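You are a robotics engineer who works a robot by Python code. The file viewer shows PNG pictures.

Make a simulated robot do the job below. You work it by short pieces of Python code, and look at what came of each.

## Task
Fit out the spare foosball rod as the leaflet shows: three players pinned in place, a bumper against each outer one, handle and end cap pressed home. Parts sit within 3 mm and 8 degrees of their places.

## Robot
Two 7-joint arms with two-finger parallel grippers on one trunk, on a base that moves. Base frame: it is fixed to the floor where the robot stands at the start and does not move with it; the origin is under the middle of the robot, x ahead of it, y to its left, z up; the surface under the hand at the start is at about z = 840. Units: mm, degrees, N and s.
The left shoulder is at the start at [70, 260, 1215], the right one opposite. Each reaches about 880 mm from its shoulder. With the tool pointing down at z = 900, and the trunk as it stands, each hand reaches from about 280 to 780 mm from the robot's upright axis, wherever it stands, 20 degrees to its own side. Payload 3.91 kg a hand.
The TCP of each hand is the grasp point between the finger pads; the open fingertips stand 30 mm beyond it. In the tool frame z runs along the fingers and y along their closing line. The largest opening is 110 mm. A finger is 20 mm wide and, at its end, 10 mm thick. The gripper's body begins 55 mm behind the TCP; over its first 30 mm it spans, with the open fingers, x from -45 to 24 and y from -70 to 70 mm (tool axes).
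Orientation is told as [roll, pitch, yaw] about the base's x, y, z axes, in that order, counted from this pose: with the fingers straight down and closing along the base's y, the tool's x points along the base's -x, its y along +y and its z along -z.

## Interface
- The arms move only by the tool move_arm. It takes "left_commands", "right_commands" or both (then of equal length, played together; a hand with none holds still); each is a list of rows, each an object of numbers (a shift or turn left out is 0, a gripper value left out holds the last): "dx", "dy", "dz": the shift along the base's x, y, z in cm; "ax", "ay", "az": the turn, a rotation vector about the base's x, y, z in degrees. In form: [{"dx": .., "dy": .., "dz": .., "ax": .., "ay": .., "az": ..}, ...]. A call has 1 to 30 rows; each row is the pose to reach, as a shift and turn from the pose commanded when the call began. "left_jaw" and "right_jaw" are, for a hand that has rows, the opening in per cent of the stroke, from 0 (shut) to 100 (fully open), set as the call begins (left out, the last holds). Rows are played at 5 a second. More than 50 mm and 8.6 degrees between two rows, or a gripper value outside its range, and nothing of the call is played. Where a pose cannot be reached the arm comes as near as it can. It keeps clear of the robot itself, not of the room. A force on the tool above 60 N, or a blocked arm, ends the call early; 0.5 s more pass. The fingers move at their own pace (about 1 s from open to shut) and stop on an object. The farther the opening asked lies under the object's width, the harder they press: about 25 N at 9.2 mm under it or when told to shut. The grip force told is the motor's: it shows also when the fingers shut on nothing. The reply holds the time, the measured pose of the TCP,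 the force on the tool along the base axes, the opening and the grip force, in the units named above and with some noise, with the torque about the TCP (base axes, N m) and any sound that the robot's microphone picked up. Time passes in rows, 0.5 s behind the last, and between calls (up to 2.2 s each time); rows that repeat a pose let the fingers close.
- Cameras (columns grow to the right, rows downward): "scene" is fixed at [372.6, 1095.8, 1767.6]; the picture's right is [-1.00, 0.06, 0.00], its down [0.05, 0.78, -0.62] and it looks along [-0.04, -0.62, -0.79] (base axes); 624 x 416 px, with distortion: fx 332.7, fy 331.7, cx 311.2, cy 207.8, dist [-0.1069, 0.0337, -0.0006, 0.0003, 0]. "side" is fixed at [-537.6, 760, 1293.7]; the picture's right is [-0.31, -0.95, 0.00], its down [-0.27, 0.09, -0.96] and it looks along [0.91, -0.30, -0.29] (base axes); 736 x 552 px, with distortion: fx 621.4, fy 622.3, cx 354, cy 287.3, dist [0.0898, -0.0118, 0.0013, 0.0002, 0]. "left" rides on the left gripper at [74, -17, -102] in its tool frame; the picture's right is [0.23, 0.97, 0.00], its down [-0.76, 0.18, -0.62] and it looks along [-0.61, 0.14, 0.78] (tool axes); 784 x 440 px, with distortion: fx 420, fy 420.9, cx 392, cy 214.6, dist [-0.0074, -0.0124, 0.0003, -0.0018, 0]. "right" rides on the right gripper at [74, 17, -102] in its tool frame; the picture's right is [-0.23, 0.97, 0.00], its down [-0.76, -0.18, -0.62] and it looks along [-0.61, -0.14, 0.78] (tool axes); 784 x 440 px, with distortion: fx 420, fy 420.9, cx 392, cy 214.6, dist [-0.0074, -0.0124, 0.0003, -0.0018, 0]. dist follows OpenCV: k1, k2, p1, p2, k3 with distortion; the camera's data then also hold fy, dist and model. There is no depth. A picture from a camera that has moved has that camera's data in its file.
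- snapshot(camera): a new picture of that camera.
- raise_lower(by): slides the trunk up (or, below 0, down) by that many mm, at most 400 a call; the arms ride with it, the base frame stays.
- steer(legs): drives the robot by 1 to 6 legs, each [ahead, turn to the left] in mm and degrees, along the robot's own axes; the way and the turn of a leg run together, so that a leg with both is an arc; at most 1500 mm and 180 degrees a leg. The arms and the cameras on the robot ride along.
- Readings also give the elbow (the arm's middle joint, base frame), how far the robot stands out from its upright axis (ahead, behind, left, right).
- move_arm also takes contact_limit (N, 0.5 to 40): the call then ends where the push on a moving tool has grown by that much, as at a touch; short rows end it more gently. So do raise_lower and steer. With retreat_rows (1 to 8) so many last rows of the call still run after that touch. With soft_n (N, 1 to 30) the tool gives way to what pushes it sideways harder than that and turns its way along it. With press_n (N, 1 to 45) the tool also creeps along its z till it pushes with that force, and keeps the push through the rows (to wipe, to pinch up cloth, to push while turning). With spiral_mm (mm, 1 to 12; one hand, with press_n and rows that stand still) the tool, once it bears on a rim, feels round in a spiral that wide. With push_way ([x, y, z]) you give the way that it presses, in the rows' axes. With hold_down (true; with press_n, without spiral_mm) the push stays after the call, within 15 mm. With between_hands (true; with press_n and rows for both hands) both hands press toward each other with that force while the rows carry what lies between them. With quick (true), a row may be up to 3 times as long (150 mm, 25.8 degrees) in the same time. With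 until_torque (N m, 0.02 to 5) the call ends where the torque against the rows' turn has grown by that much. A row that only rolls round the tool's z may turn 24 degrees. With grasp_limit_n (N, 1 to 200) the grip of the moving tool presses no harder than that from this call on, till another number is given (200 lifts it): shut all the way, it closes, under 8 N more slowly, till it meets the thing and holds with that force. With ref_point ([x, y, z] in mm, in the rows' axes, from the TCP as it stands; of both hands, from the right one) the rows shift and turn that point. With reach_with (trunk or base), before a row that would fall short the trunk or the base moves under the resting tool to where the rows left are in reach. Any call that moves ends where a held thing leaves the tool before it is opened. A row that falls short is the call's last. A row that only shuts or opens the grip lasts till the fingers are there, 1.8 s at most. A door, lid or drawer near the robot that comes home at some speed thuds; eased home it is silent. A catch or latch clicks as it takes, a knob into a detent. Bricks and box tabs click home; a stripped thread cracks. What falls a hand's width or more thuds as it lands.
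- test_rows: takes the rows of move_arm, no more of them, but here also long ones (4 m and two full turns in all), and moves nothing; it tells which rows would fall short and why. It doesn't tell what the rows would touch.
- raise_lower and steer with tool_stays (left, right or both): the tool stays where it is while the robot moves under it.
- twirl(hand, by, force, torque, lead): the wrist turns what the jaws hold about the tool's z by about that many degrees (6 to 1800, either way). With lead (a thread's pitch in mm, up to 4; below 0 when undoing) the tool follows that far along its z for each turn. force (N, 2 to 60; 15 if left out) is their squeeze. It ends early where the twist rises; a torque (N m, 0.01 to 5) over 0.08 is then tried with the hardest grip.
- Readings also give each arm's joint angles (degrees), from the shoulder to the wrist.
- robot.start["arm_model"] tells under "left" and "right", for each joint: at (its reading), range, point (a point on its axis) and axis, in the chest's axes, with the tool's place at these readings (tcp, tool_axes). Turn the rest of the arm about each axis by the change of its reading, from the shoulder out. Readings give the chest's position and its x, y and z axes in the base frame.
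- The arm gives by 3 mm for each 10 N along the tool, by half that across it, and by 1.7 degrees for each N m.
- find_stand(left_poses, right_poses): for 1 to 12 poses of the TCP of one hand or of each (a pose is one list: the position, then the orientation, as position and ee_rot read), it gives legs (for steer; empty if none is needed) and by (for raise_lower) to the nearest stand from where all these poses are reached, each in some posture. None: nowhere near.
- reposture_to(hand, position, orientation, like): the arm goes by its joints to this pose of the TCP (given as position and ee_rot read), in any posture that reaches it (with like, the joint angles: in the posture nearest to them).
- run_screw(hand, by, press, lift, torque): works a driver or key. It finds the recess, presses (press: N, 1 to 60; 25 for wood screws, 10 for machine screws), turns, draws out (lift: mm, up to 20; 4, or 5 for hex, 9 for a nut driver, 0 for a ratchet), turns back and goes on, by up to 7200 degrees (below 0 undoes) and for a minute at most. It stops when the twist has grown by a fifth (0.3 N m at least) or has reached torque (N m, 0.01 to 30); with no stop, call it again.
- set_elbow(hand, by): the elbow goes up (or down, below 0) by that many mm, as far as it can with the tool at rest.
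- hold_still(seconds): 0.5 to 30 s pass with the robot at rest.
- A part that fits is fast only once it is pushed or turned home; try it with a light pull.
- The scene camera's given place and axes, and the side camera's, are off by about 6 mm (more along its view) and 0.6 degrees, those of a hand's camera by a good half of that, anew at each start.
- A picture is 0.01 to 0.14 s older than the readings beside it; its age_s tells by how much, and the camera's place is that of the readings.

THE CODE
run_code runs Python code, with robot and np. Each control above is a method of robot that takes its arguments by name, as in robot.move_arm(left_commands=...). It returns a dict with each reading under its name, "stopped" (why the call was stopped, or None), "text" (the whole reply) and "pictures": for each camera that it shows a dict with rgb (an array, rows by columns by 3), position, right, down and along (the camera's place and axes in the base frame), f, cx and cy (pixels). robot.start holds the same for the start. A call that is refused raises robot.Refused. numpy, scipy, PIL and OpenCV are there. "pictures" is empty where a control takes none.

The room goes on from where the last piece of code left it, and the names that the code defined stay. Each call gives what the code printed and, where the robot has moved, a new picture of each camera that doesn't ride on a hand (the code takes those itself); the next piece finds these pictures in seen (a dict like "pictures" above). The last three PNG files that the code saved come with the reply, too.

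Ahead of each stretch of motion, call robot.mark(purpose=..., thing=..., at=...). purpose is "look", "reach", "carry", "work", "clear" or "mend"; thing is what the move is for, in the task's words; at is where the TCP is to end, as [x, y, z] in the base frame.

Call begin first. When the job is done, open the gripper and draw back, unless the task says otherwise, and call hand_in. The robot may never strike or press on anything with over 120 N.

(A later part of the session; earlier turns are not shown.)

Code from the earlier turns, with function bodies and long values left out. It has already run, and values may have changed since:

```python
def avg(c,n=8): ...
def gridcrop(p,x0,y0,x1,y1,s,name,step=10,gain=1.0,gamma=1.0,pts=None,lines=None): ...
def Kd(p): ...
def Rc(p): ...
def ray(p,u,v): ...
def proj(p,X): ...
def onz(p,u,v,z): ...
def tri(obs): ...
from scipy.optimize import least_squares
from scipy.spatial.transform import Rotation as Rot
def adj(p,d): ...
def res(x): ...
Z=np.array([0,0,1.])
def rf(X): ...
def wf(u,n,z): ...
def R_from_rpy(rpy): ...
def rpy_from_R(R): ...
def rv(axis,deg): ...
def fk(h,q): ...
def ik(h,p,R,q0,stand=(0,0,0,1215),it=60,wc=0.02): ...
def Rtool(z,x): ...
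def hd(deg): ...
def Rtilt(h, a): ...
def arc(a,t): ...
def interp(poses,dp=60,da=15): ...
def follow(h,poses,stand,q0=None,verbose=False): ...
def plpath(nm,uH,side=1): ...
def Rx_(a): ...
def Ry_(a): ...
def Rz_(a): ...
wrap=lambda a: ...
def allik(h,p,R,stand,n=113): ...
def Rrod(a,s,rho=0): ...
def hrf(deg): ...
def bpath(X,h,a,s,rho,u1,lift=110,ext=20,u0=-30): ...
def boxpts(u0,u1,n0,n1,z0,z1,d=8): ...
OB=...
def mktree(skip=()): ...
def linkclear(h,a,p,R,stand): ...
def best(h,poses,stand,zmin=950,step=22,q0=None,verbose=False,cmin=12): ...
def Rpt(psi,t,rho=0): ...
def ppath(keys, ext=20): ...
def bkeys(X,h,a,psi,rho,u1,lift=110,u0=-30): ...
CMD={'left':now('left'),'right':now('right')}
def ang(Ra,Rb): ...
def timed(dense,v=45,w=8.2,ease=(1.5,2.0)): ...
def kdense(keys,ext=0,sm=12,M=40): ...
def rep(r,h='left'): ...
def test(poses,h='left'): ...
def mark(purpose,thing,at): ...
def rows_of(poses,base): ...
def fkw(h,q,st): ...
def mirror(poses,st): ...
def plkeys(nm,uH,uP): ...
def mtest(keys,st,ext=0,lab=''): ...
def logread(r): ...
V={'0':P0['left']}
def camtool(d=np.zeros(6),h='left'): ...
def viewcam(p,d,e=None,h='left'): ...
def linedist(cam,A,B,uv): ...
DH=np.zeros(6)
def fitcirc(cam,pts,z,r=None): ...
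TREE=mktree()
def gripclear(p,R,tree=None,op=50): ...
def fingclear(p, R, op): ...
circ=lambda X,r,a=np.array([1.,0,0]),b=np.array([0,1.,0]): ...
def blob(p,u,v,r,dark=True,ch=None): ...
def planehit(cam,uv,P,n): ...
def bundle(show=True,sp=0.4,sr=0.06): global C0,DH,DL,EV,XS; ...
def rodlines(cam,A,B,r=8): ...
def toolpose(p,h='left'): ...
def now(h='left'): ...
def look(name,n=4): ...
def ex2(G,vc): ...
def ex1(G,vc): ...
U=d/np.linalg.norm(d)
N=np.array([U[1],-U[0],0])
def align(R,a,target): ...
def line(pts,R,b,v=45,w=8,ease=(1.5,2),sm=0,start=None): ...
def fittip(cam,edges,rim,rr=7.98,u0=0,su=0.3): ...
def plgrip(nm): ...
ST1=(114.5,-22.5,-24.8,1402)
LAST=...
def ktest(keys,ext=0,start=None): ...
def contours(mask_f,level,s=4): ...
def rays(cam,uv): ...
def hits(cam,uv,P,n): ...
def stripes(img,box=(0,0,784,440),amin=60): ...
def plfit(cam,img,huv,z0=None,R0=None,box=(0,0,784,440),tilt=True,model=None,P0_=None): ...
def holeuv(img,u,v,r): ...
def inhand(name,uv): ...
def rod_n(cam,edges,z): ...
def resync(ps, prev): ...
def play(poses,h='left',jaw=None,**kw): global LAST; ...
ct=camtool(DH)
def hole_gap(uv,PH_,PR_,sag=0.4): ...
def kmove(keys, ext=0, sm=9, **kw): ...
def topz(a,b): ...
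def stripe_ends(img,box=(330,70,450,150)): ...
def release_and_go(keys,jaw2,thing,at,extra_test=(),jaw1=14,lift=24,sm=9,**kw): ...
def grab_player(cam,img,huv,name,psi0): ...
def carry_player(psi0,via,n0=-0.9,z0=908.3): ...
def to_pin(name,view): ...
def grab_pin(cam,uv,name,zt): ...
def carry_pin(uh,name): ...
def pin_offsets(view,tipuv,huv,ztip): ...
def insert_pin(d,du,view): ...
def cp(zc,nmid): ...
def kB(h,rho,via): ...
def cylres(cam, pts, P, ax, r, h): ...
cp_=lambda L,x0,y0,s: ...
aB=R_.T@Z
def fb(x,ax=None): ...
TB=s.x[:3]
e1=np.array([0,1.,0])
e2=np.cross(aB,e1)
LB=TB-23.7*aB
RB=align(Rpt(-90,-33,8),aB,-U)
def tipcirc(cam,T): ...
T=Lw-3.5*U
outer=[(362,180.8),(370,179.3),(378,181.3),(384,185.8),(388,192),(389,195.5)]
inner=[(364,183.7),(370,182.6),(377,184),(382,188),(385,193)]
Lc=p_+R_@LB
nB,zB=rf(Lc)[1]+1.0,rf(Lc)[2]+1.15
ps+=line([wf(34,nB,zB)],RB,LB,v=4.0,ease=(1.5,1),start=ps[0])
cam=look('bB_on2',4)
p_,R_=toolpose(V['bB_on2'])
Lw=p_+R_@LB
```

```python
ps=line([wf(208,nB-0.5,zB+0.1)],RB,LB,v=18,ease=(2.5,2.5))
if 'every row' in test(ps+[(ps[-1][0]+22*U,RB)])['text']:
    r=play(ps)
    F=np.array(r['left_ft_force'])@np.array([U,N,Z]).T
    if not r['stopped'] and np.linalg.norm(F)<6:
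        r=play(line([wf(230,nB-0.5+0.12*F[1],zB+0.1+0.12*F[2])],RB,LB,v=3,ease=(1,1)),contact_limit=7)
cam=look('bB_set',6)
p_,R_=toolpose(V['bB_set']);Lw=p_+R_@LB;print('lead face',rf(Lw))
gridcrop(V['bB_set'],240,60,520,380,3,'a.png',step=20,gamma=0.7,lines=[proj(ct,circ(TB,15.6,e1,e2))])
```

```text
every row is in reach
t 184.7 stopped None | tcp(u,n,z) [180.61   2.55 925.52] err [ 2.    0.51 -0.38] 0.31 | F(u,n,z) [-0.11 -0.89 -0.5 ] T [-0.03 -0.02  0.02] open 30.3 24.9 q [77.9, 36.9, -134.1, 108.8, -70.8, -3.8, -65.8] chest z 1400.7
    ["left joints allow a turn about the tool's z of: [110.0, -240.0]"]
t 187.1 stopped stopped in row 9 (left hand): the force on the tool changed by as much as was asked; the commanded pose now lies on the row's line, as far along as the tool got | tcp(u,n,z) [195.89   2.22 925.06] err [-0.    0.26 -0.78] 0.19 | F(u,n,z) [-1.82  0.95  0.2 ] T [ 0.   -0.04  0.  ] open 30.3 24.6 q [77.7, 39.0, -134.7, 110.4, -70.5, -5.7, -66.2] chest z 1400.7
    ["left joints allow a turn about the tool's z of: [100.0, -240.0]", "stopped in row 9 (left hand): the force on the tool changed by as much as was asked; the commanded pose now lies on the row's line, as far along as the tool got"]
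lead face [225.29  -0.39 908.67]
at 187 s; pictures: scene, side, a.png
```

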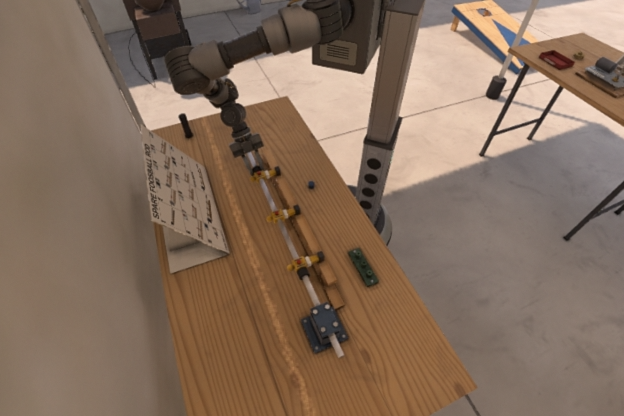

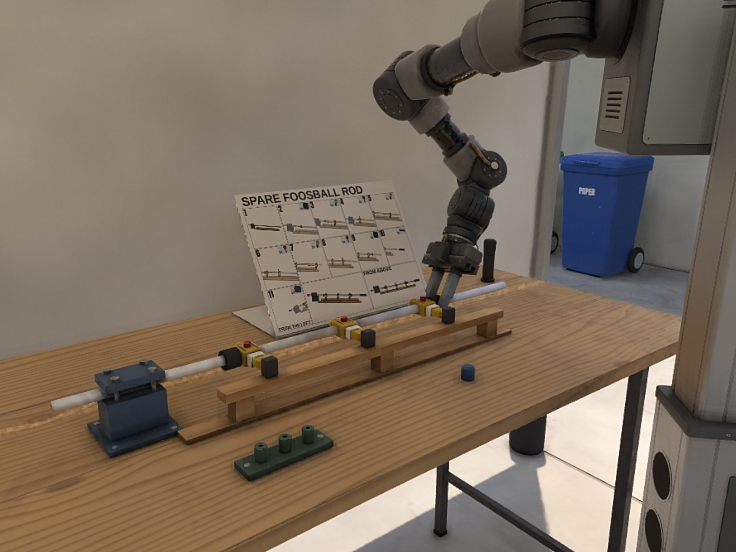

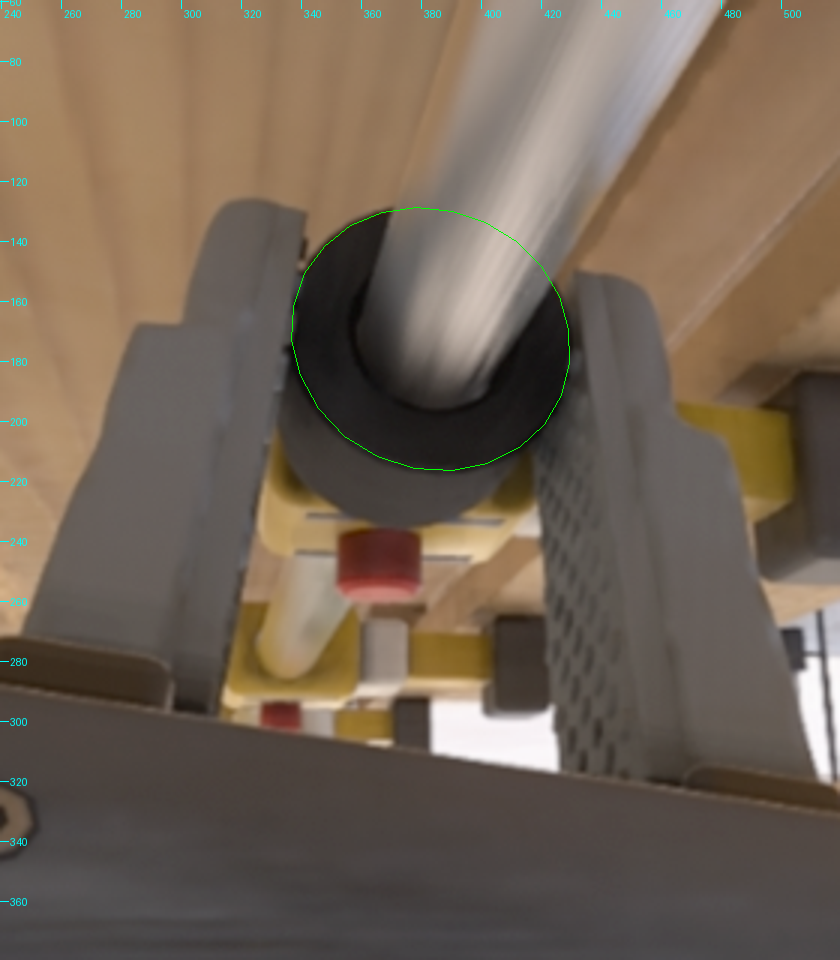

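```python
p_,R_=CMD['left'];EXT=15
g0=p_+EXT*R_[:,2];st=(g0,-90,-33,8)
XH=wf(-186,198,873);q0=np.array(LAST['left_joint angles'])
print(rf(OB['handle'].mean(0)))
def kH(h,a=33):
    R0=Rpt(h,90-a)
    return [(g0-45*R_[:,2],-90,-33,8),(wf(20,50,985),(h-90)/2,20,2),(XH-80*R0[:,2]+10*Z,h,90-a,0),(XH,h,90-a,0),(XH+50*Z,h,85-a,0),(wf(-130,90,925),(h-90)/2,10,4),(wf(-70,0,909),-90,-a,8),(wf(50,0,909),-90,-a,8)]
TR=TREE
for h in (-30,-45,-60,-75,-90):
    ks=kH(h);TREE=mktree(('handle',));m,path=best('left',ppath([st]+ks,EXT),ST1,q0=q0);TREE=TR
    print(h,'model',m,end=' ');ktest(ks,EXT,st)
```

```text
[-189.17  201.28  892.5 ]
-30 model 10 [1, 4, 6, 7, 8, 10, 12, 13] every row is in reach
-45 model 10 [1, 4, 6, 7, 8, 10, 12, 13] every row is in reach
-60 model 10 [1, 4, 6, 7, 8, 10, 12, 13] every row is in reach
-75 model 10 [1, 4, 6, 7, 8, 10, 12, 13] every row is in reach
-90 model 10 [1, 4, 6, 7, 8, 10, 12, 13] every row is in reach
at 187 s; pictures: scene, side
```

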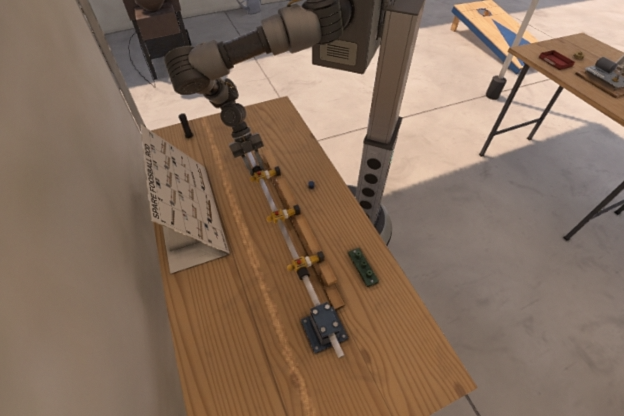

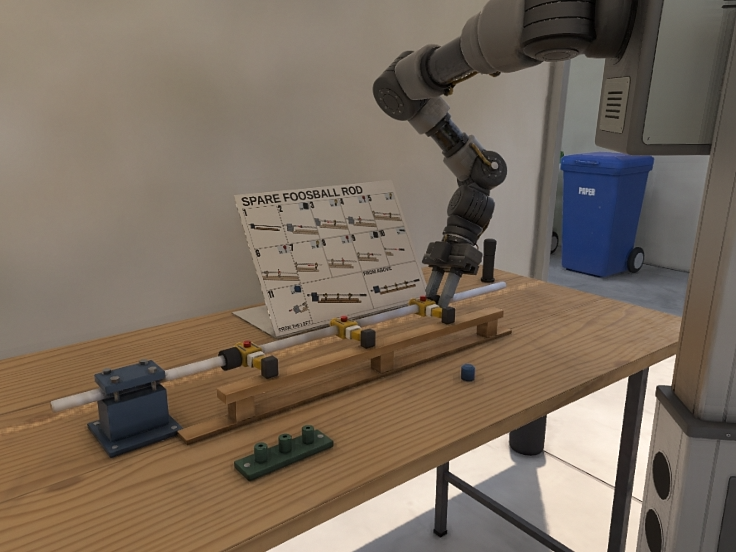

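```python
hH=-50;R0=Rpt(hH,57);preH=XH-80*R0[:,2]+8*Z
p_,R_=CMD['left']
ks=[(g0,-90,-33,8),(g0-48*R_[:,2],-90,-33,8),(wf(20,50,985),-70,16,2),(preH,hH,57,0)]
ps=kmove(ks,ext=EXT,sm=9,v=40,w=8,ease=(3.5,3.5));print(len(ps))
for q in ps: print(np.round(rf(q[0]),1),gripclear(*q,op=58))
m,path=best('left',ps[::2]+[ps[-1]],ST1,q0=q0,verbose=2);print(m)
rest=ppath(kH(hH)[3:],EXT)
t=test(ps)['text'];t2=test(ps[::2]+rest)['text']
```

```text
17
[192.8   2.6 930.5] [45, 95, 85, 37, 0, 109]
[183.5   4.6 944.6] [60, 109, 99, 52, 0, 124]
[163.9   9.7 963.1] [81, 130, 123, 77, 16, 149]
[139.7  17.  972.5] [97, 142, 144, 104, 25, 166]
[117.7  23.5 978.7] [109, 149, 159, 127, 32, 178]
[ 96.2  29.8 983.9] [119, 154, 172, 149, 38, 189]
[ 74.9  36.1 988.3] [127, 156, 183, 167, 43, 198]
[ 53.4  42.9 991.4] [128, 153, 182, 178, 46, 200]
[ 31.3  51.4 991.9] [124, 147, 176, 186, 46, 197]
[  8.2  62.7 988.4] [116, 135, 164, 189, 46, 190]
[-16.   76.8 980.8] [103, 119, 146, 187, 60, 177]
[-40.9  92.6 970.6] [91, 100, 126, 178, 84, 161]
[-66.2 109.1 959.4] [89, 82, 104, 171, 101, 144]
[-91.8 125.6 947.8] [95, 75, 85, 167, 73, 126]
[-110.2  137.4  939.5] [94, 74, 80, 151, 51, 113]
[-121.3  144.4  934.4] [93, 72, 78, 140, 37, 103]
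[-125.   146.8  932.7] [94, 72, 76, 137, 33, 100]
[193.   3. 931.] [  79.   38. -135.  111.  -70.   -5.  -66.   12.] [ 176.  133. 1320.] 121 [45, 95, 85, 37, 0, 109]
[164.  10. 963.] [  85.   38. -134.  114.  -70.   -2.  -63.   13.] [ 172.  138. 1352.] 159 [81, 130, 123, 77, 16, 149]
[118.  24. 979.] [  87.   46. -128.  117.  -66.   -6.  -61.   18.] [ 216.  144. 1371.] 195 [109, 149, 159, 127, 32, 178]
[ 75.  36. 988.] [  87.   52. -122.  120.  -60.  -14.  -59.   24.] [ 253.  144. 1370.] 210 [127, 156, 183, 167, 43, 198]
[ 31.  51. 992.] [  84.   55. -119.  121.  -50.  -25.  -59.   23.] [ 275.  141. 1362.] 212 [124, 147, 176, 186, 47, 197]
[-16.  77. 981.] [  72.   57. -109.  118.  -36.  -36.  -67.   26.] [ 292.  132. 1322.] 185 [103, 119, 146, 187, 61, 177]
[-49.  98. 967.] [ 60.  56. -99. 113. -22. -42. -79.  31.] [ 300.  118. 1279.] 155 [88, 93, 118, 176, 91, 156]
[-88. 123. 949.] [ 45.  52. -87. 105.  -2. -45. -98.  39.] [ 300.   91. 1219.] 115 [94, 75, 87, 168, 78, 129]
[-125.  147.  933.] [  34.   43.  -77.   94.   18.  -42. -116.   50.] [ 280.   53. 1159.] 74 [94, 72, 76, 137, 33, 100]
12
every row is in reach
every row is in reach
at 187 s; pictures: scene, side
```

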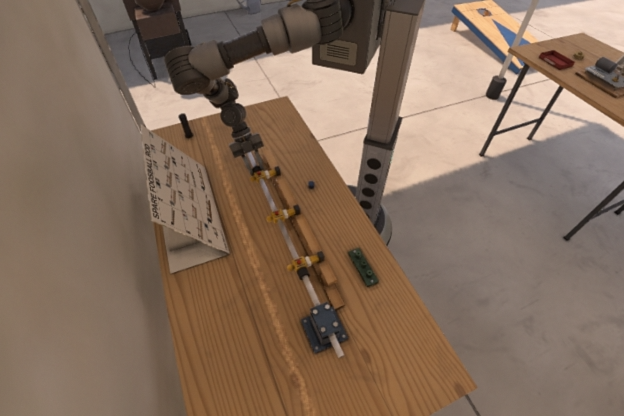

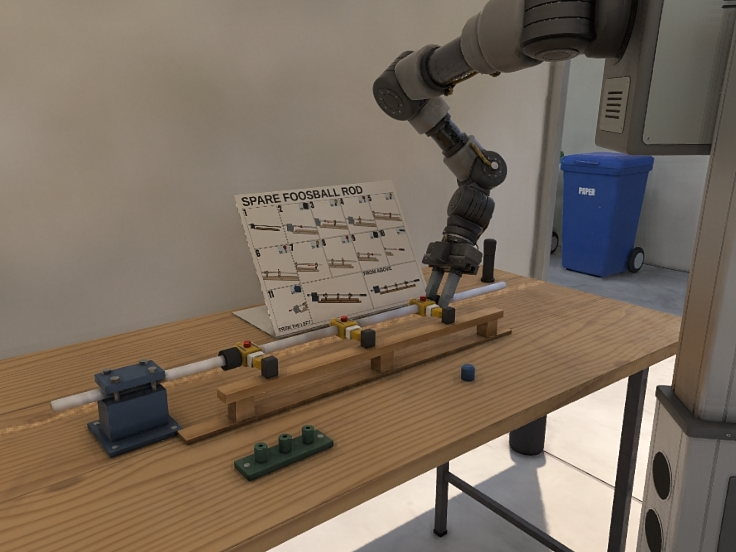

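```python
mark('clear','bumper',CMD['left'][0]-40*CMD['left'][1][:,2]);r=play([CMD['left']],jaw=56);look('bB_rel')
mark('reach','handle',XH-EXT*R0[:,2]);r=play(ps)
cam=look('h_pre',6)
gridcrop(V['bB_rel'],280,100,500,300,3,'b.png',step=20,gamma=0.7)
gridcrop(V['h_pre'],200,0,600,320,2.6,'a.png',step=20,gamma=0.6)
```

```text
t 188.0 stopped None | tcp(u,n,z) [196.58   3.25 925.98] err [0.69 1.3  0.14] 0.24 | F(u,n,z) [ 0.59  0.74 -0.3 ] T [ 0.   -0.01  0.02] open 56.6 0.1 q [77.6, 39.2, -134.8, 110.5, -70.5, -5.8, -66.2] chest z 1400.7
    ["left joints allow a turn about the tool's z of: [100.0, -240.0]"]
t 191.9 stopped None | tcp(u,n,z) [-123.9   147.2   934.74] err [1.06 0.41 2.  ] 0.08 | F(u,n,z) [-0.29  0.22  0.8 ] T [-0.02  0.   -0.01] open 56.6 0.0 q [55.4, 43.1, -112.5, 94.2, 26.0, -45.9, -97.0] chest z 1401.0
    ["left joints allow a turn about the tool's z of: [100.0, -360.0]"]
at 192 s; pictures: scene, side, b.png, a.png
```

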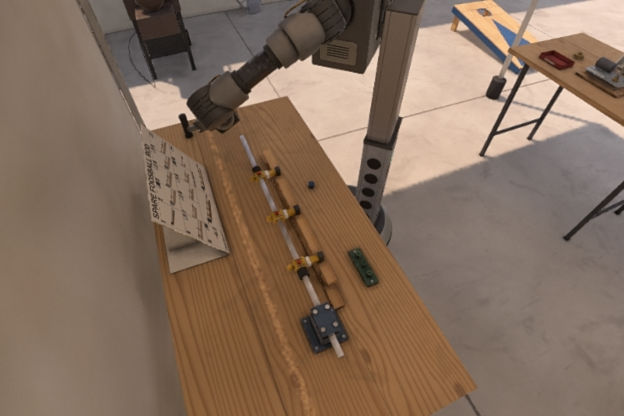

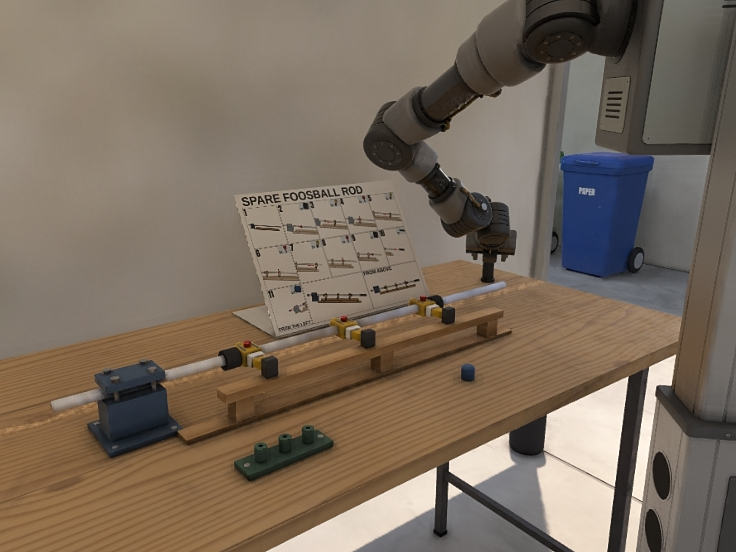

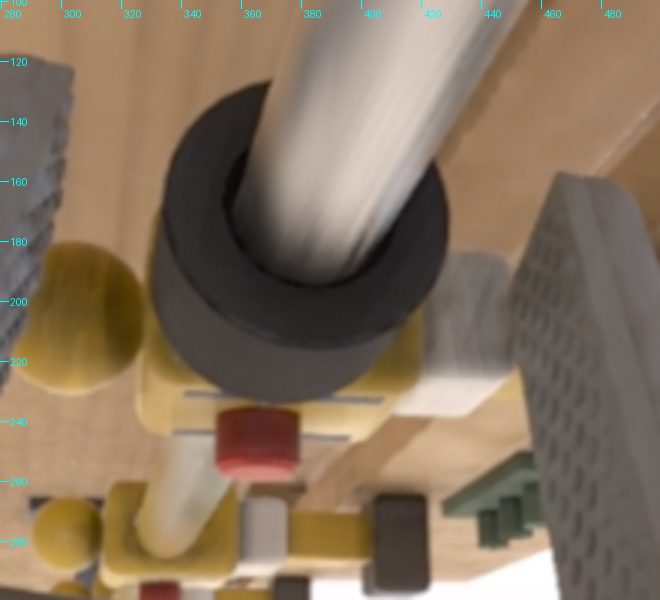

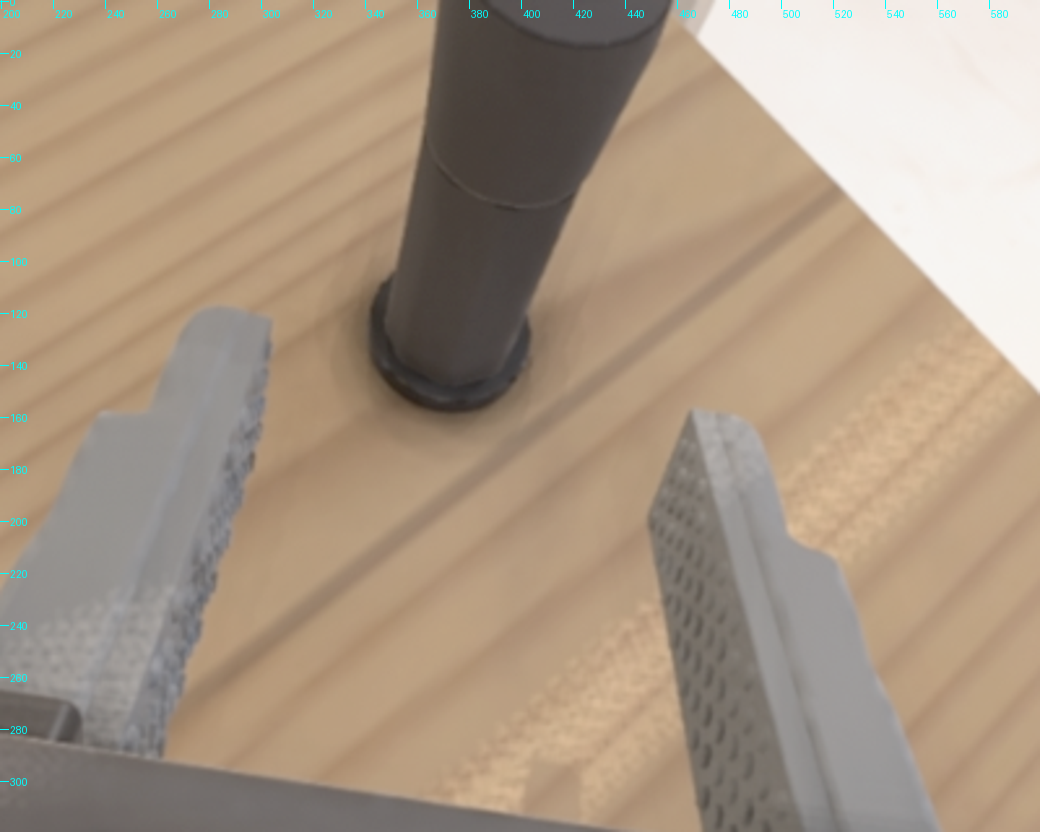

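```python
fl=cp_([(450,412),(400,398),(372,355),(500,395),(527,362)],200,0,2.6)
sd=cp_([(437,0),(427,120),(410,200),(395,265),(668,10),(625,100),(580,187),(550,255),(530,305)],200,0,2.6)
gr=cp_([(430,145),(465,190),(520,208),(572,197)],200,0,2.6);tp=cp_([(490,5),(530,33),(590,45),(640,33)],200,0,2.6)
def axd(cam,q,P,a): w=np.cross(ray(cam,*q),a);return abs((cam['position']-P)@w)/np.linalg.norm(w)
def fh(x):
    P=np.r_[x[:2],840.]
    return [np.linalg.norm(onz(cam,*q,840.5)[:2]-x[:2])-x[2] for q in fl]+[axd(cam,q,P,Z)-x[3] for q in sd]+[np.linalg.norm(onz(cam,*q,x[4])[:2]-x[:2])-x[3] for q in gr]+[np.linalg.norm(onz(cam,*q,x[5])[:2]-x[:2])-x[3]+0.8 for q in tp]
s=least_squares(fh,np.r_[XH[:2],17,13.5,905,943]);print(rf(np.r_[s.x[:2],0]),s.x[2:],np.round(s.fun,2))
XHf=np.r_[s.x[:2],840]
gridcrop(V['h_pre'],320,0,480,170,5.5,'a.png',step=20,gamma=0.55,lines=[proj(cam,circ(XHf+0.5*Z,s.x[2])),proj(cam,circ(XHf+6*Z,s.x[3]))]+rodlines(cam,XHf,XHf+104*Z,s.x[3]))
```

```text
[-187.01  200.04    0.  ] [ 18.    14.42 909.27 943.6 ] [-0.09  0.65 -0.4  -0.62  0.45  1.32 -0.6  -0.4   0.02  0.89  0.43 -0.65 -0.81 -0.57 -0.3  -0.01 -0.05  0.42 -0.01 -0.09 -0.15  0.55]
at 192 s; pictures: a.png
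```

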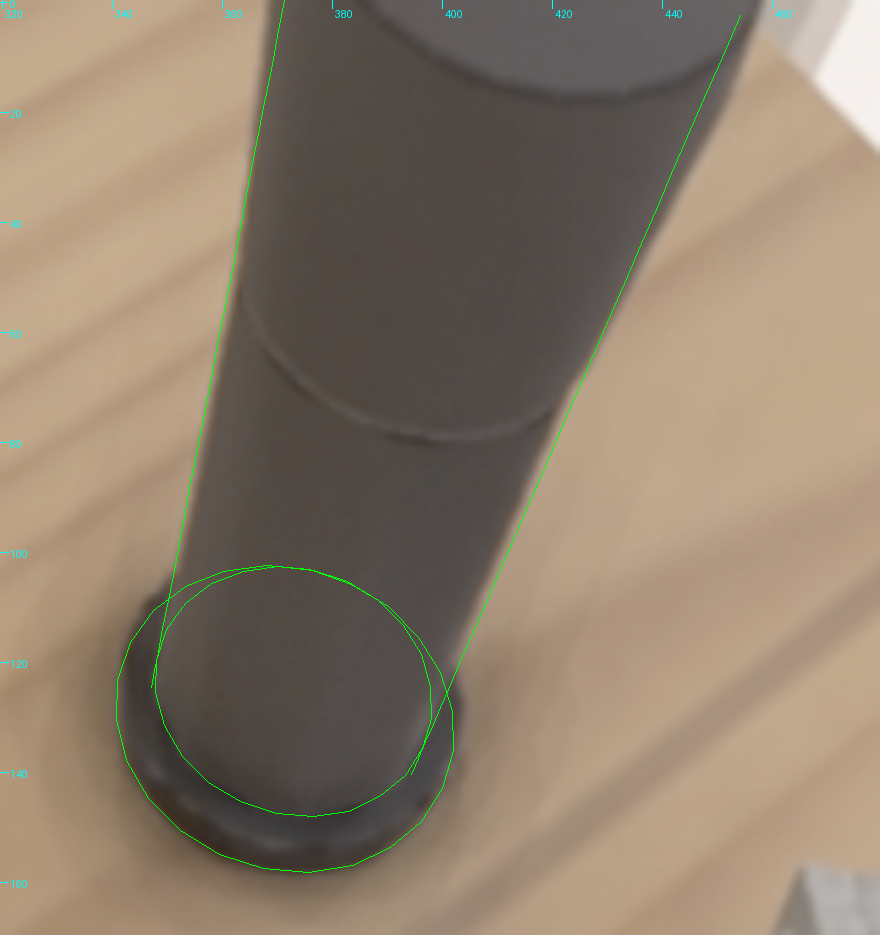

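```python
Xg=wf(-187.1,200.1,873.0);p_,R_=now();off=(CMD['left'][0]-p_)*[1,1,0];Xg=Xg+0.6*off
R0=Rpt(hH,57);b=np.array([0,0,EXT*1.0])
ps=line([Xg-35*R0[:,2]+2*Z,Xg],R0,b,v=16,sm=6,ease=(1.5,2.5))
print([np.round(rf(q[0]+EXT*q[1][:,2]),1) for q in ps], gripclear(*ps[-1],op=56))
r=play(ps)
cam=look('h_at')
if not r['stopped'] and np.linalg.norm(r['left_ft_force'])<3:
    r=play([ps[-1]],jaw=0)
    cam=look('h_in',8)
    gridcrop(V['h_in'],270,0,540,300,3.4,'a.png',step=20,gamma=0.55)
```

```text
[array([-137.5,  157.3,  921.7]), array([-146. ,  164.6,  913.2]), array([-154.6,  171.9,  904.7]), array([-163.2,  179.2,  896.2]), array([-171.9,  186.6,  887.8]), array([-180.7,  193.9,  879.6]), array([-186. ,  198.4,  874.6]), array([-187.7,  199.9,  873. ])] [26, 75, 71, 50, 0, 48]
t 193.8 stopped None | tcp(u,n,z) [-177.48  191.93  881.31] err [0.62 0.17 0.14] 0.13 | F(u,n,z) [-0.12 -0.26  0.5 ] T [ 0.01 -0.01  0.01] open 56.6 0.1 q [53.0, 32.5, -108.4, 69.8, 17.7, -33.6, -88.6] chest z 1401.0
    ["left joints allow a turn about the tool's z of: [110.0, -330.0]"]
t 194.8 stopped None | tcp(u,n,z) [-177.54  192.21  881.1 ] err [ 0.56  0.45 -0.07] 0.15 | F(u,n,z) [-0.34 -0.54  0.8 ] T [0.04 0.01 0.02] open 27.6 25.1 q [53.0, 32.4, -108.3, 69.7, 17.7, -33.5, -88.5] chest z 1401.0
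    ["left joints allow a turn about the tool's z of: [110.0, -330.0]"]
at 195 s; pictures: scene, side, a.png
```

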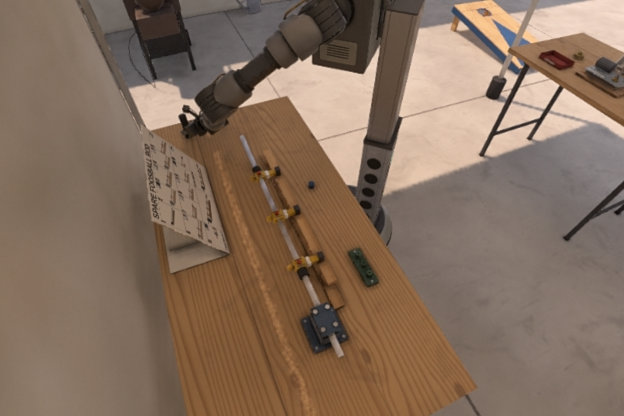

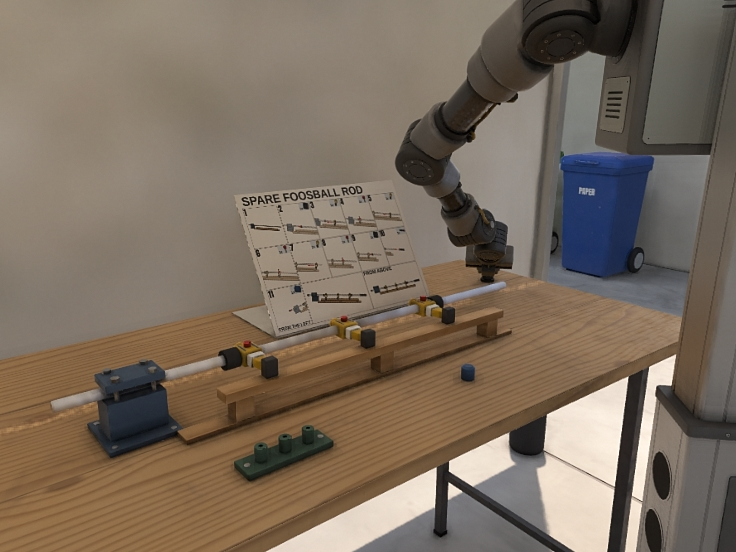

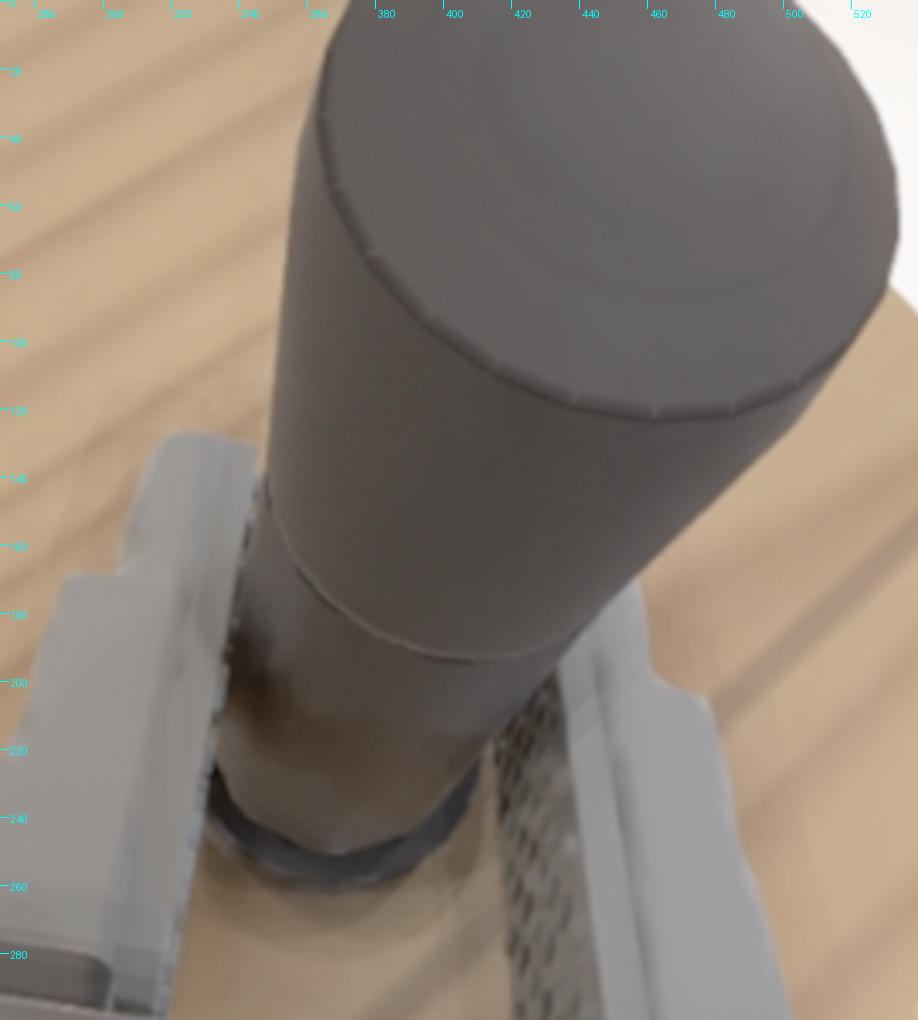

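```python
C=lambda L:cp_(L,270,0,3.4)
tp2=C([(322,120),(335,190),(370,255),(428,320),(495,368),(575,403),(655,417),(733,410),(800,385),(850,345),(886,285),(899,225),(894,170),(874,105),(839,45),(329,55)])
gr2=C([(270,490),(298,568),(345,615),(400,645),(470,659),(535,652),(575,633)])
fl2=C([(330,893),(270,882),(400,876),(450,840),(225,845)])
sh2=C([(215,765),(250,825),(330,852),(400,838)])
p_,R_=toolpose(V['h_in']);aH0=R_.T@Z;cpre=viewcam(V['h_pre'],DH);pp,Rp_=toolpose(V['h_pre'])
def ring(cam,pts,P,a,r): return [np.linalg.norm(planehit(cam,q,P,a)-P)-r for q in pts]
def fj(x):
    Bt=x[:3];a=aH0+np.array([x[3]*aH0[2]*-1,x[4],x[3]*aH0[0]]);a/=np.linalg.norm(a)
    ht,rt,hg,rg,rf_,hs=x[5:11];W=np.r_[x[11:13],839.6]
    r=ring(ct,tp2,Bt+ht*a,a,rt)+ring(ct,gr2,Bt+hg*a,a,rg)+ring(ct,fl2,Bt+2*a,a,rf_)+ring(ct,sh2,Bt+hs*a,a,13.95)
    r+=[0.6*v for v in ring(cpre,tp,W+ht*Z,Z,rt)+ring(cpre,gr,W+hg*Z,Z,rg)+ring(cpre,fl,W+2*Z,Z,rf_)]
    Bw=p_+R_@Bt;r+=[(Bw[2]-839.6)/3,(Bw[0]-W[0])/4,(Bw[1]-W[1])/4,x[3]/0.03,x[4]/0.03,((Bt+33*a)[1]-0.2)/1.5,(hs-6)/6]
    return r
s=least_squares(fj,np.r_[np.array([0,0,15.])-33.4*aH0,0,0,104,14,69,14.3,18,6,XHf[:2]]);x=s.x
print(np.round(x,3));print(np.round(s.fun,2))
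LH=x[:3];aH=aH0+np.array([x[3]*aH0[2]*-1,x[4],x[3]*aH0[0]]);aH/=np.linalg.norm(aH);HG=x[5:11];print(LH,aH,aH0,LH+33.4*aH)
e1=np.array([0,1.,0]);e2=np.cross(aH,e1)
def hrings(): return [proj(ct,circ(LH+h*aH,r,e1,e2)) for h,r in ((HG[0],HG[1]),(HG[2],HG[3]),(2,HG[4]),(HG[5],13.95))]
gridcrop(V['h_in'],270,0,540,300,3.4,'a.png',step=20,gamma=0.55,lines=hrings())
```

```text
[-29.15   0.17  31.82  -0.01  -0.   106.36  14.99  70.42  14.16  17.75   4.72 833.89 -64.01]
[-0.    0.08  0.   -0.03 -0.01  0.06  0.08  0.03  0.04  0.01 -0.05 -0.05 -0.11 -0.01  0.14 -0.03 -0.13  0.12 -0.01 -0.07 -0.1   0.05  0.04 -0.01  0.25 -0.17
  0.28 -0.39  0.17  0.38 -0.36  0.07 -0.02  0.06 -0.12 -0.14 -0.06  0.03 -0.04  0.24 -0.09  0.4  -0.14 -0.4   0.29 -0.1  -0.16  0.08 -0.28 -0.06 -0.07 -0.21]
[-29.15   0.17  31.82] [ 0.83 -0.   -0.55] [ 0.84 -0.   -0.55] [-1.33  0.1  13.33]
at 195 s; pictures: a.png
```

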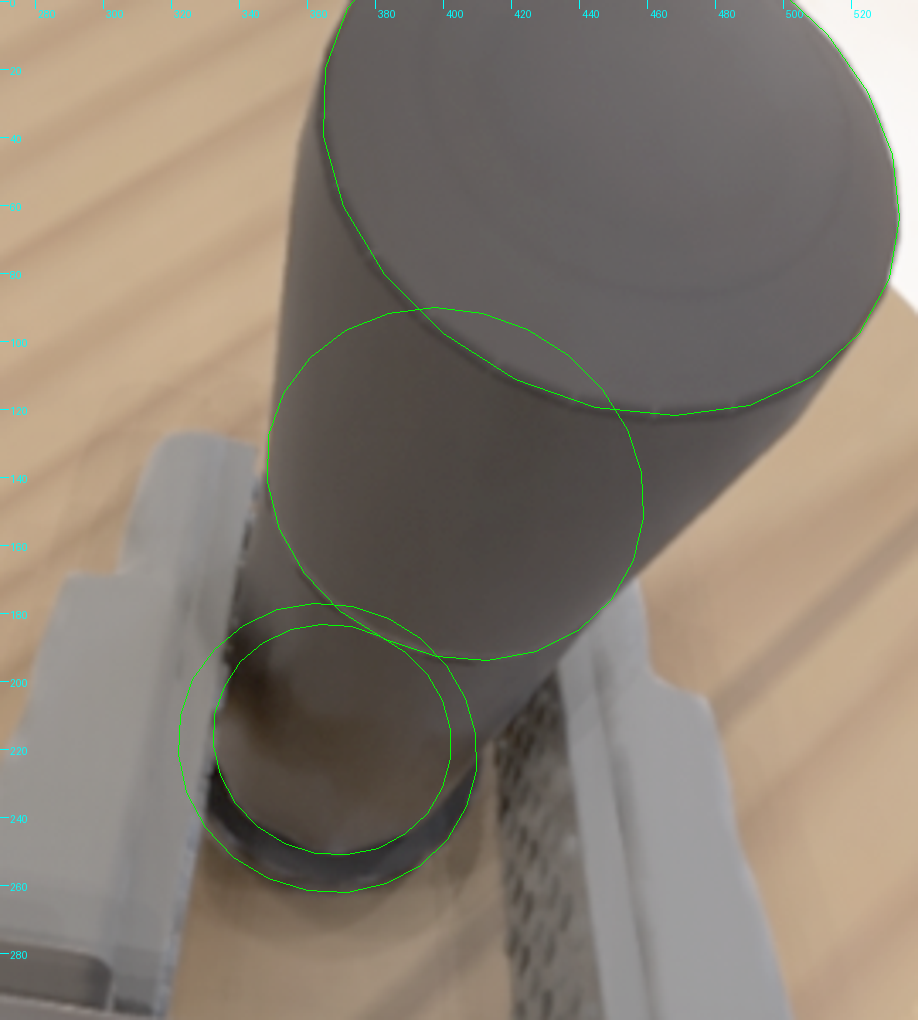

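```python
aH=(aH+aH0)/np.linalg.norm(aH+aH0)
RH=align(Rpt(-90,-33,8),aH,-U);print(ang(RH,Rpt(-90,-33,8)))
endp=wf(-13,-0.1,909.3)-RH@LH
p_,R_=CMD['left'];g0=p_+EXT*R_[:,2];ge=endp+EXT*RH[:,2]
ks=[(g0,hH,57,0),(g0+40*Z,hH-1,52,0),(wf(-140,100,925),-72,8,4),(ge-36*U+2*Z+8*N,-90,-31,8),(ge,-90,-33,8)]
D=kdense(ks,EXT,sm=10);n=len(D);dR=Rot.from_matrix(RH@D[-1][1].T).as_rotvec()
D=[(p+(endp-D[-1][0])*i/(n-1),Rot.from_rotvec(dR*i/(n-1)).as_matrix()@R) for i,(p,R) in enumerate(D)]
ps=timed(D,v=34,w=7.5,ease=(2.5,3.5));print(len(ps))
TREE=mktree(('handle',))
for q in ps: print(np.round(rf(q[0]+q[1]@LH),1),np.round(rf(q[0]+q[1]@(LH+108*aH))),gripclear(*q,op=28))
test(ps+[(endp+100*U,RH)])
```

```text
0.3837325196019857
18
[-186.1  198.3  845.7] [-187.  199.  954.] [117, 122, 109, 164, 160, 56]
[-184.5  196.5  864.6] [-189.  200.  972.] [124, 128, 120, 172, 163, 80]
[-176.2  183.2  878.3] [-190.  195.  985.] [132, 133, 133, 182, 165, 100]
[-166.6  167.9  883.3] [-191.  186.  987.] [137, 137, 143, 190, 166, 111]
[-156.8  152.6  887.1] [-191.  176.  987.] [143, 141, 148, 198, 169, 120]
[-146.9  137.5  890.8] [-192.  165.  985.] [148, 141, 152, 207, 173, 128]
[-136.9  122.8  894.5] [-192.  153.  982.] [153, 142, 157, 217, 172, 134]
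[-126.8  108.4  898.1] [-192.  139.  979.] [153, 143, 162, 226, 164, 140]
[-116.5   94.2  901.3] [-191.  125.  973.] [148, 144, 166, 235, 152, 144]
[-105.9   80.4  903.8] [-189.  109.  967.] [144, 144, 169, 236, 138, 146]
[-95.   66.6 905.5] [-186.   93.  958.] [139, 144, 171, 229, 123, 143]
[-84.1  53.1 906.7] [-181.   75.  949.] [134, 143, 171, 221, 107, 136]
[-73.3  39.8 907.7] [-175.   56.  939.] [128, 141, 170, 212, 93, 129]
[-62.3  26.6 908.7] [-168.   37.  929.] [122, 139, 168, 203, 80, 121]
[-49.3  13.2 909.5] [-157.   17.  919.] [114, 134, 163, 192, 65, 112]
[-31.1   4.  909.7] [-139.    4.  912.] [101, 124, 152, 175, 46, 102]
[-17.5   0.9 909.4] [-126.    1.  910.] [90, 116, 144, 162, 32, 99]
[-13.   -0.1 909.3] [-121.   -0.  909.] [87, 113, 141, 157, 28, 98]
every row is in reach
at 195 s; pictures: scene, side
```

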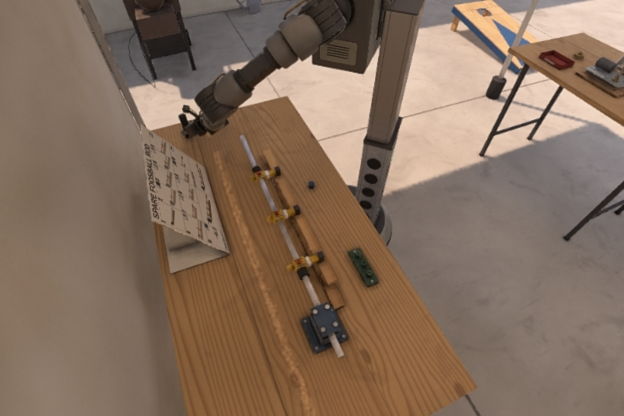

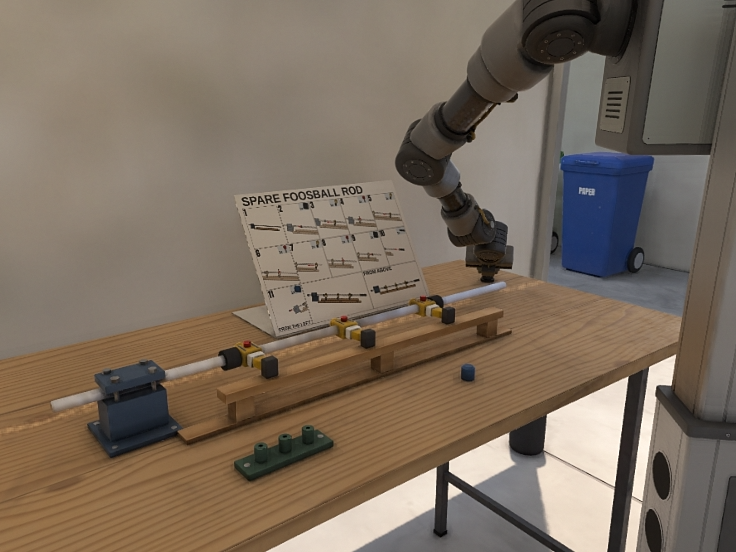

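```python
mark('carry','handle',endp+80*U);r=play(ps)
cam=look('h_tip',8)
p_,R_=toolpose(V['h_tip']);Lw=p_+R_@LH;print('lead face',rf(Lw),np.degrees((R_@aH)@np.array([N,Z]).T))
gridcrop(V['h_tip'],270,0,540,310,3.2,'a.png',step=20,gamma=0.6,lines=hrings()+rodlines(cam,Lw+14*U,Lw+200*U,8))
sd_=avg('side',8);gridcrop(sd_,470,250,560,310,10,'b.png',step=10,gamma=0.7)
```

```text
t 198.9 stopped None | tcp(u,n,z) [-52.03   0.83 920.09] err [ 2.82 -0.65  0.37] 0.17 | F(u,n,z) [ 0.53  0.61 -0.5 ] T [ 0.01 -0.02  0.  ] open 27.6 26.0 q [77.4, 5.3, -130.0, 67.7, -77.0, 20.4, -76.4] chest z 1402.2
    ["left joints allow a turn about the tool's z of: [100.0, -250.0]"]
lead face [-10.17  -0.64 909.71] [-0.17 -0.04]
at 199 s; pictures: scene, side, a.png, b.png
```

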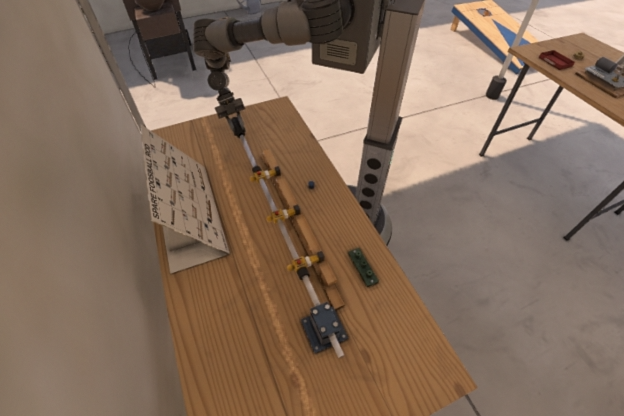

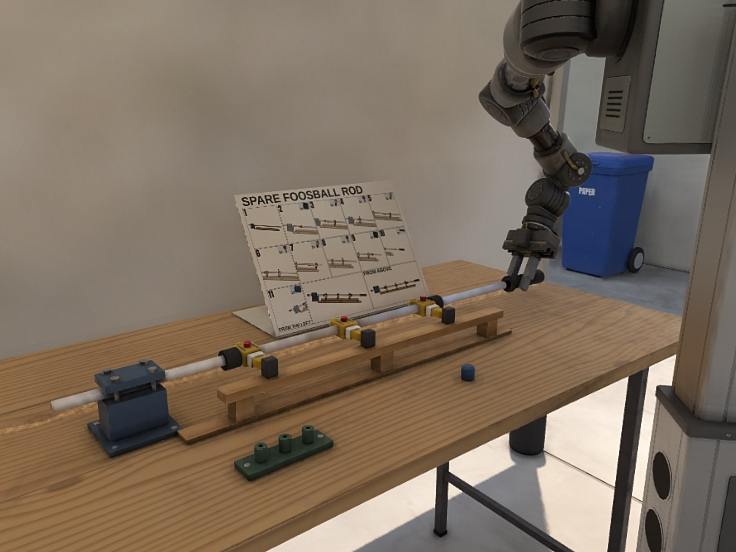

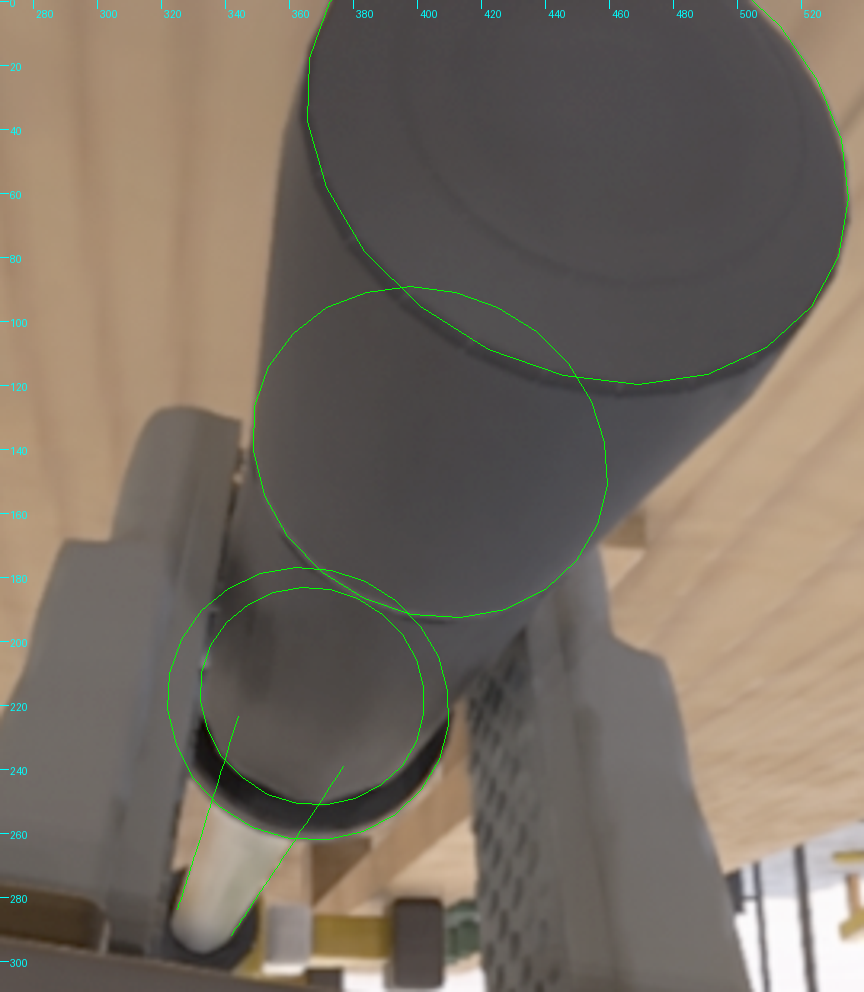

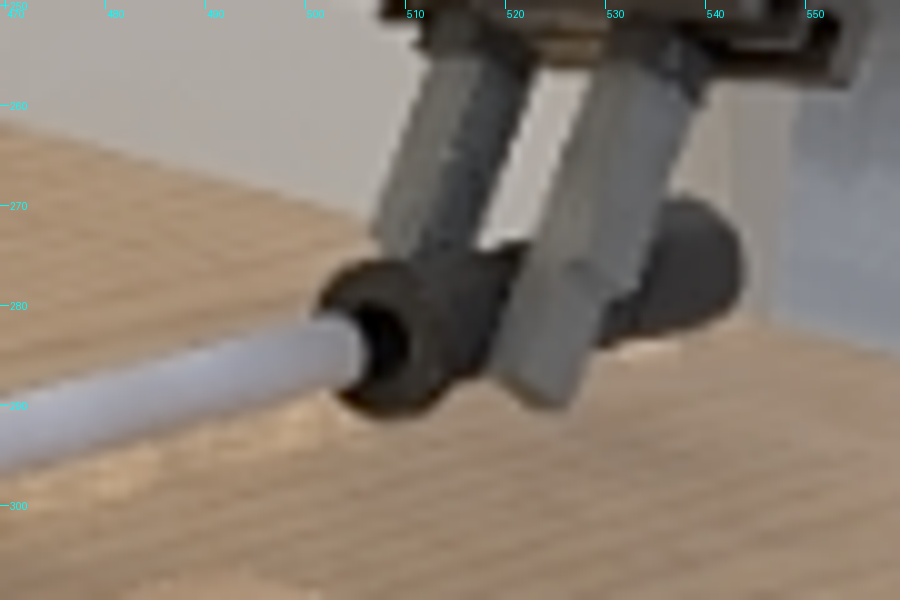

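```python
mark('work','handle',endp+80*U)
nH,zH=0.1,909.4
r=play(line([wf(60,nH,zH)],RH,LH,v=4.0,ease=(1,1)),contact_limit=9)
cam=look('h_on',6)
p_,R_=toolpose(V['h_on']);Lw=p_+R_@LH;print('lead face',rf(Lw))
gridcrop(V['h_on'],270,0,540,310,2.5,'a.png',step=20,gamma=0.6,lines=hrings()+rodlines(cam,Lw+5*U,Lw+200*U,8))
sd_=avg('side',8);gridcrop(sd_,450,250,560,320,8,'b.png',step=10,gamma=0.7)
```

```text
t 203.3 stopped None | tcp(u,n,z) [ 20.53   1.44 919.47] err [ 2.38 -0.24 -0.35] 0.16 | F(u,n,z) [-0.45 -1.43  0.9 ] T [ 0.   -0.01  0.01] open 27.8 25.1 q [77.7, 16.4, -128.4, 85.1, -75.1, 11.6, -69.5] chest z 1403.3
    ["left joints allow a turn about the tool's z of: [110.0, -240.0]"]
lead face [ 62.35  -0.13 908.93]
at 203 s; pictures: scene, side, a.png, b.png
```

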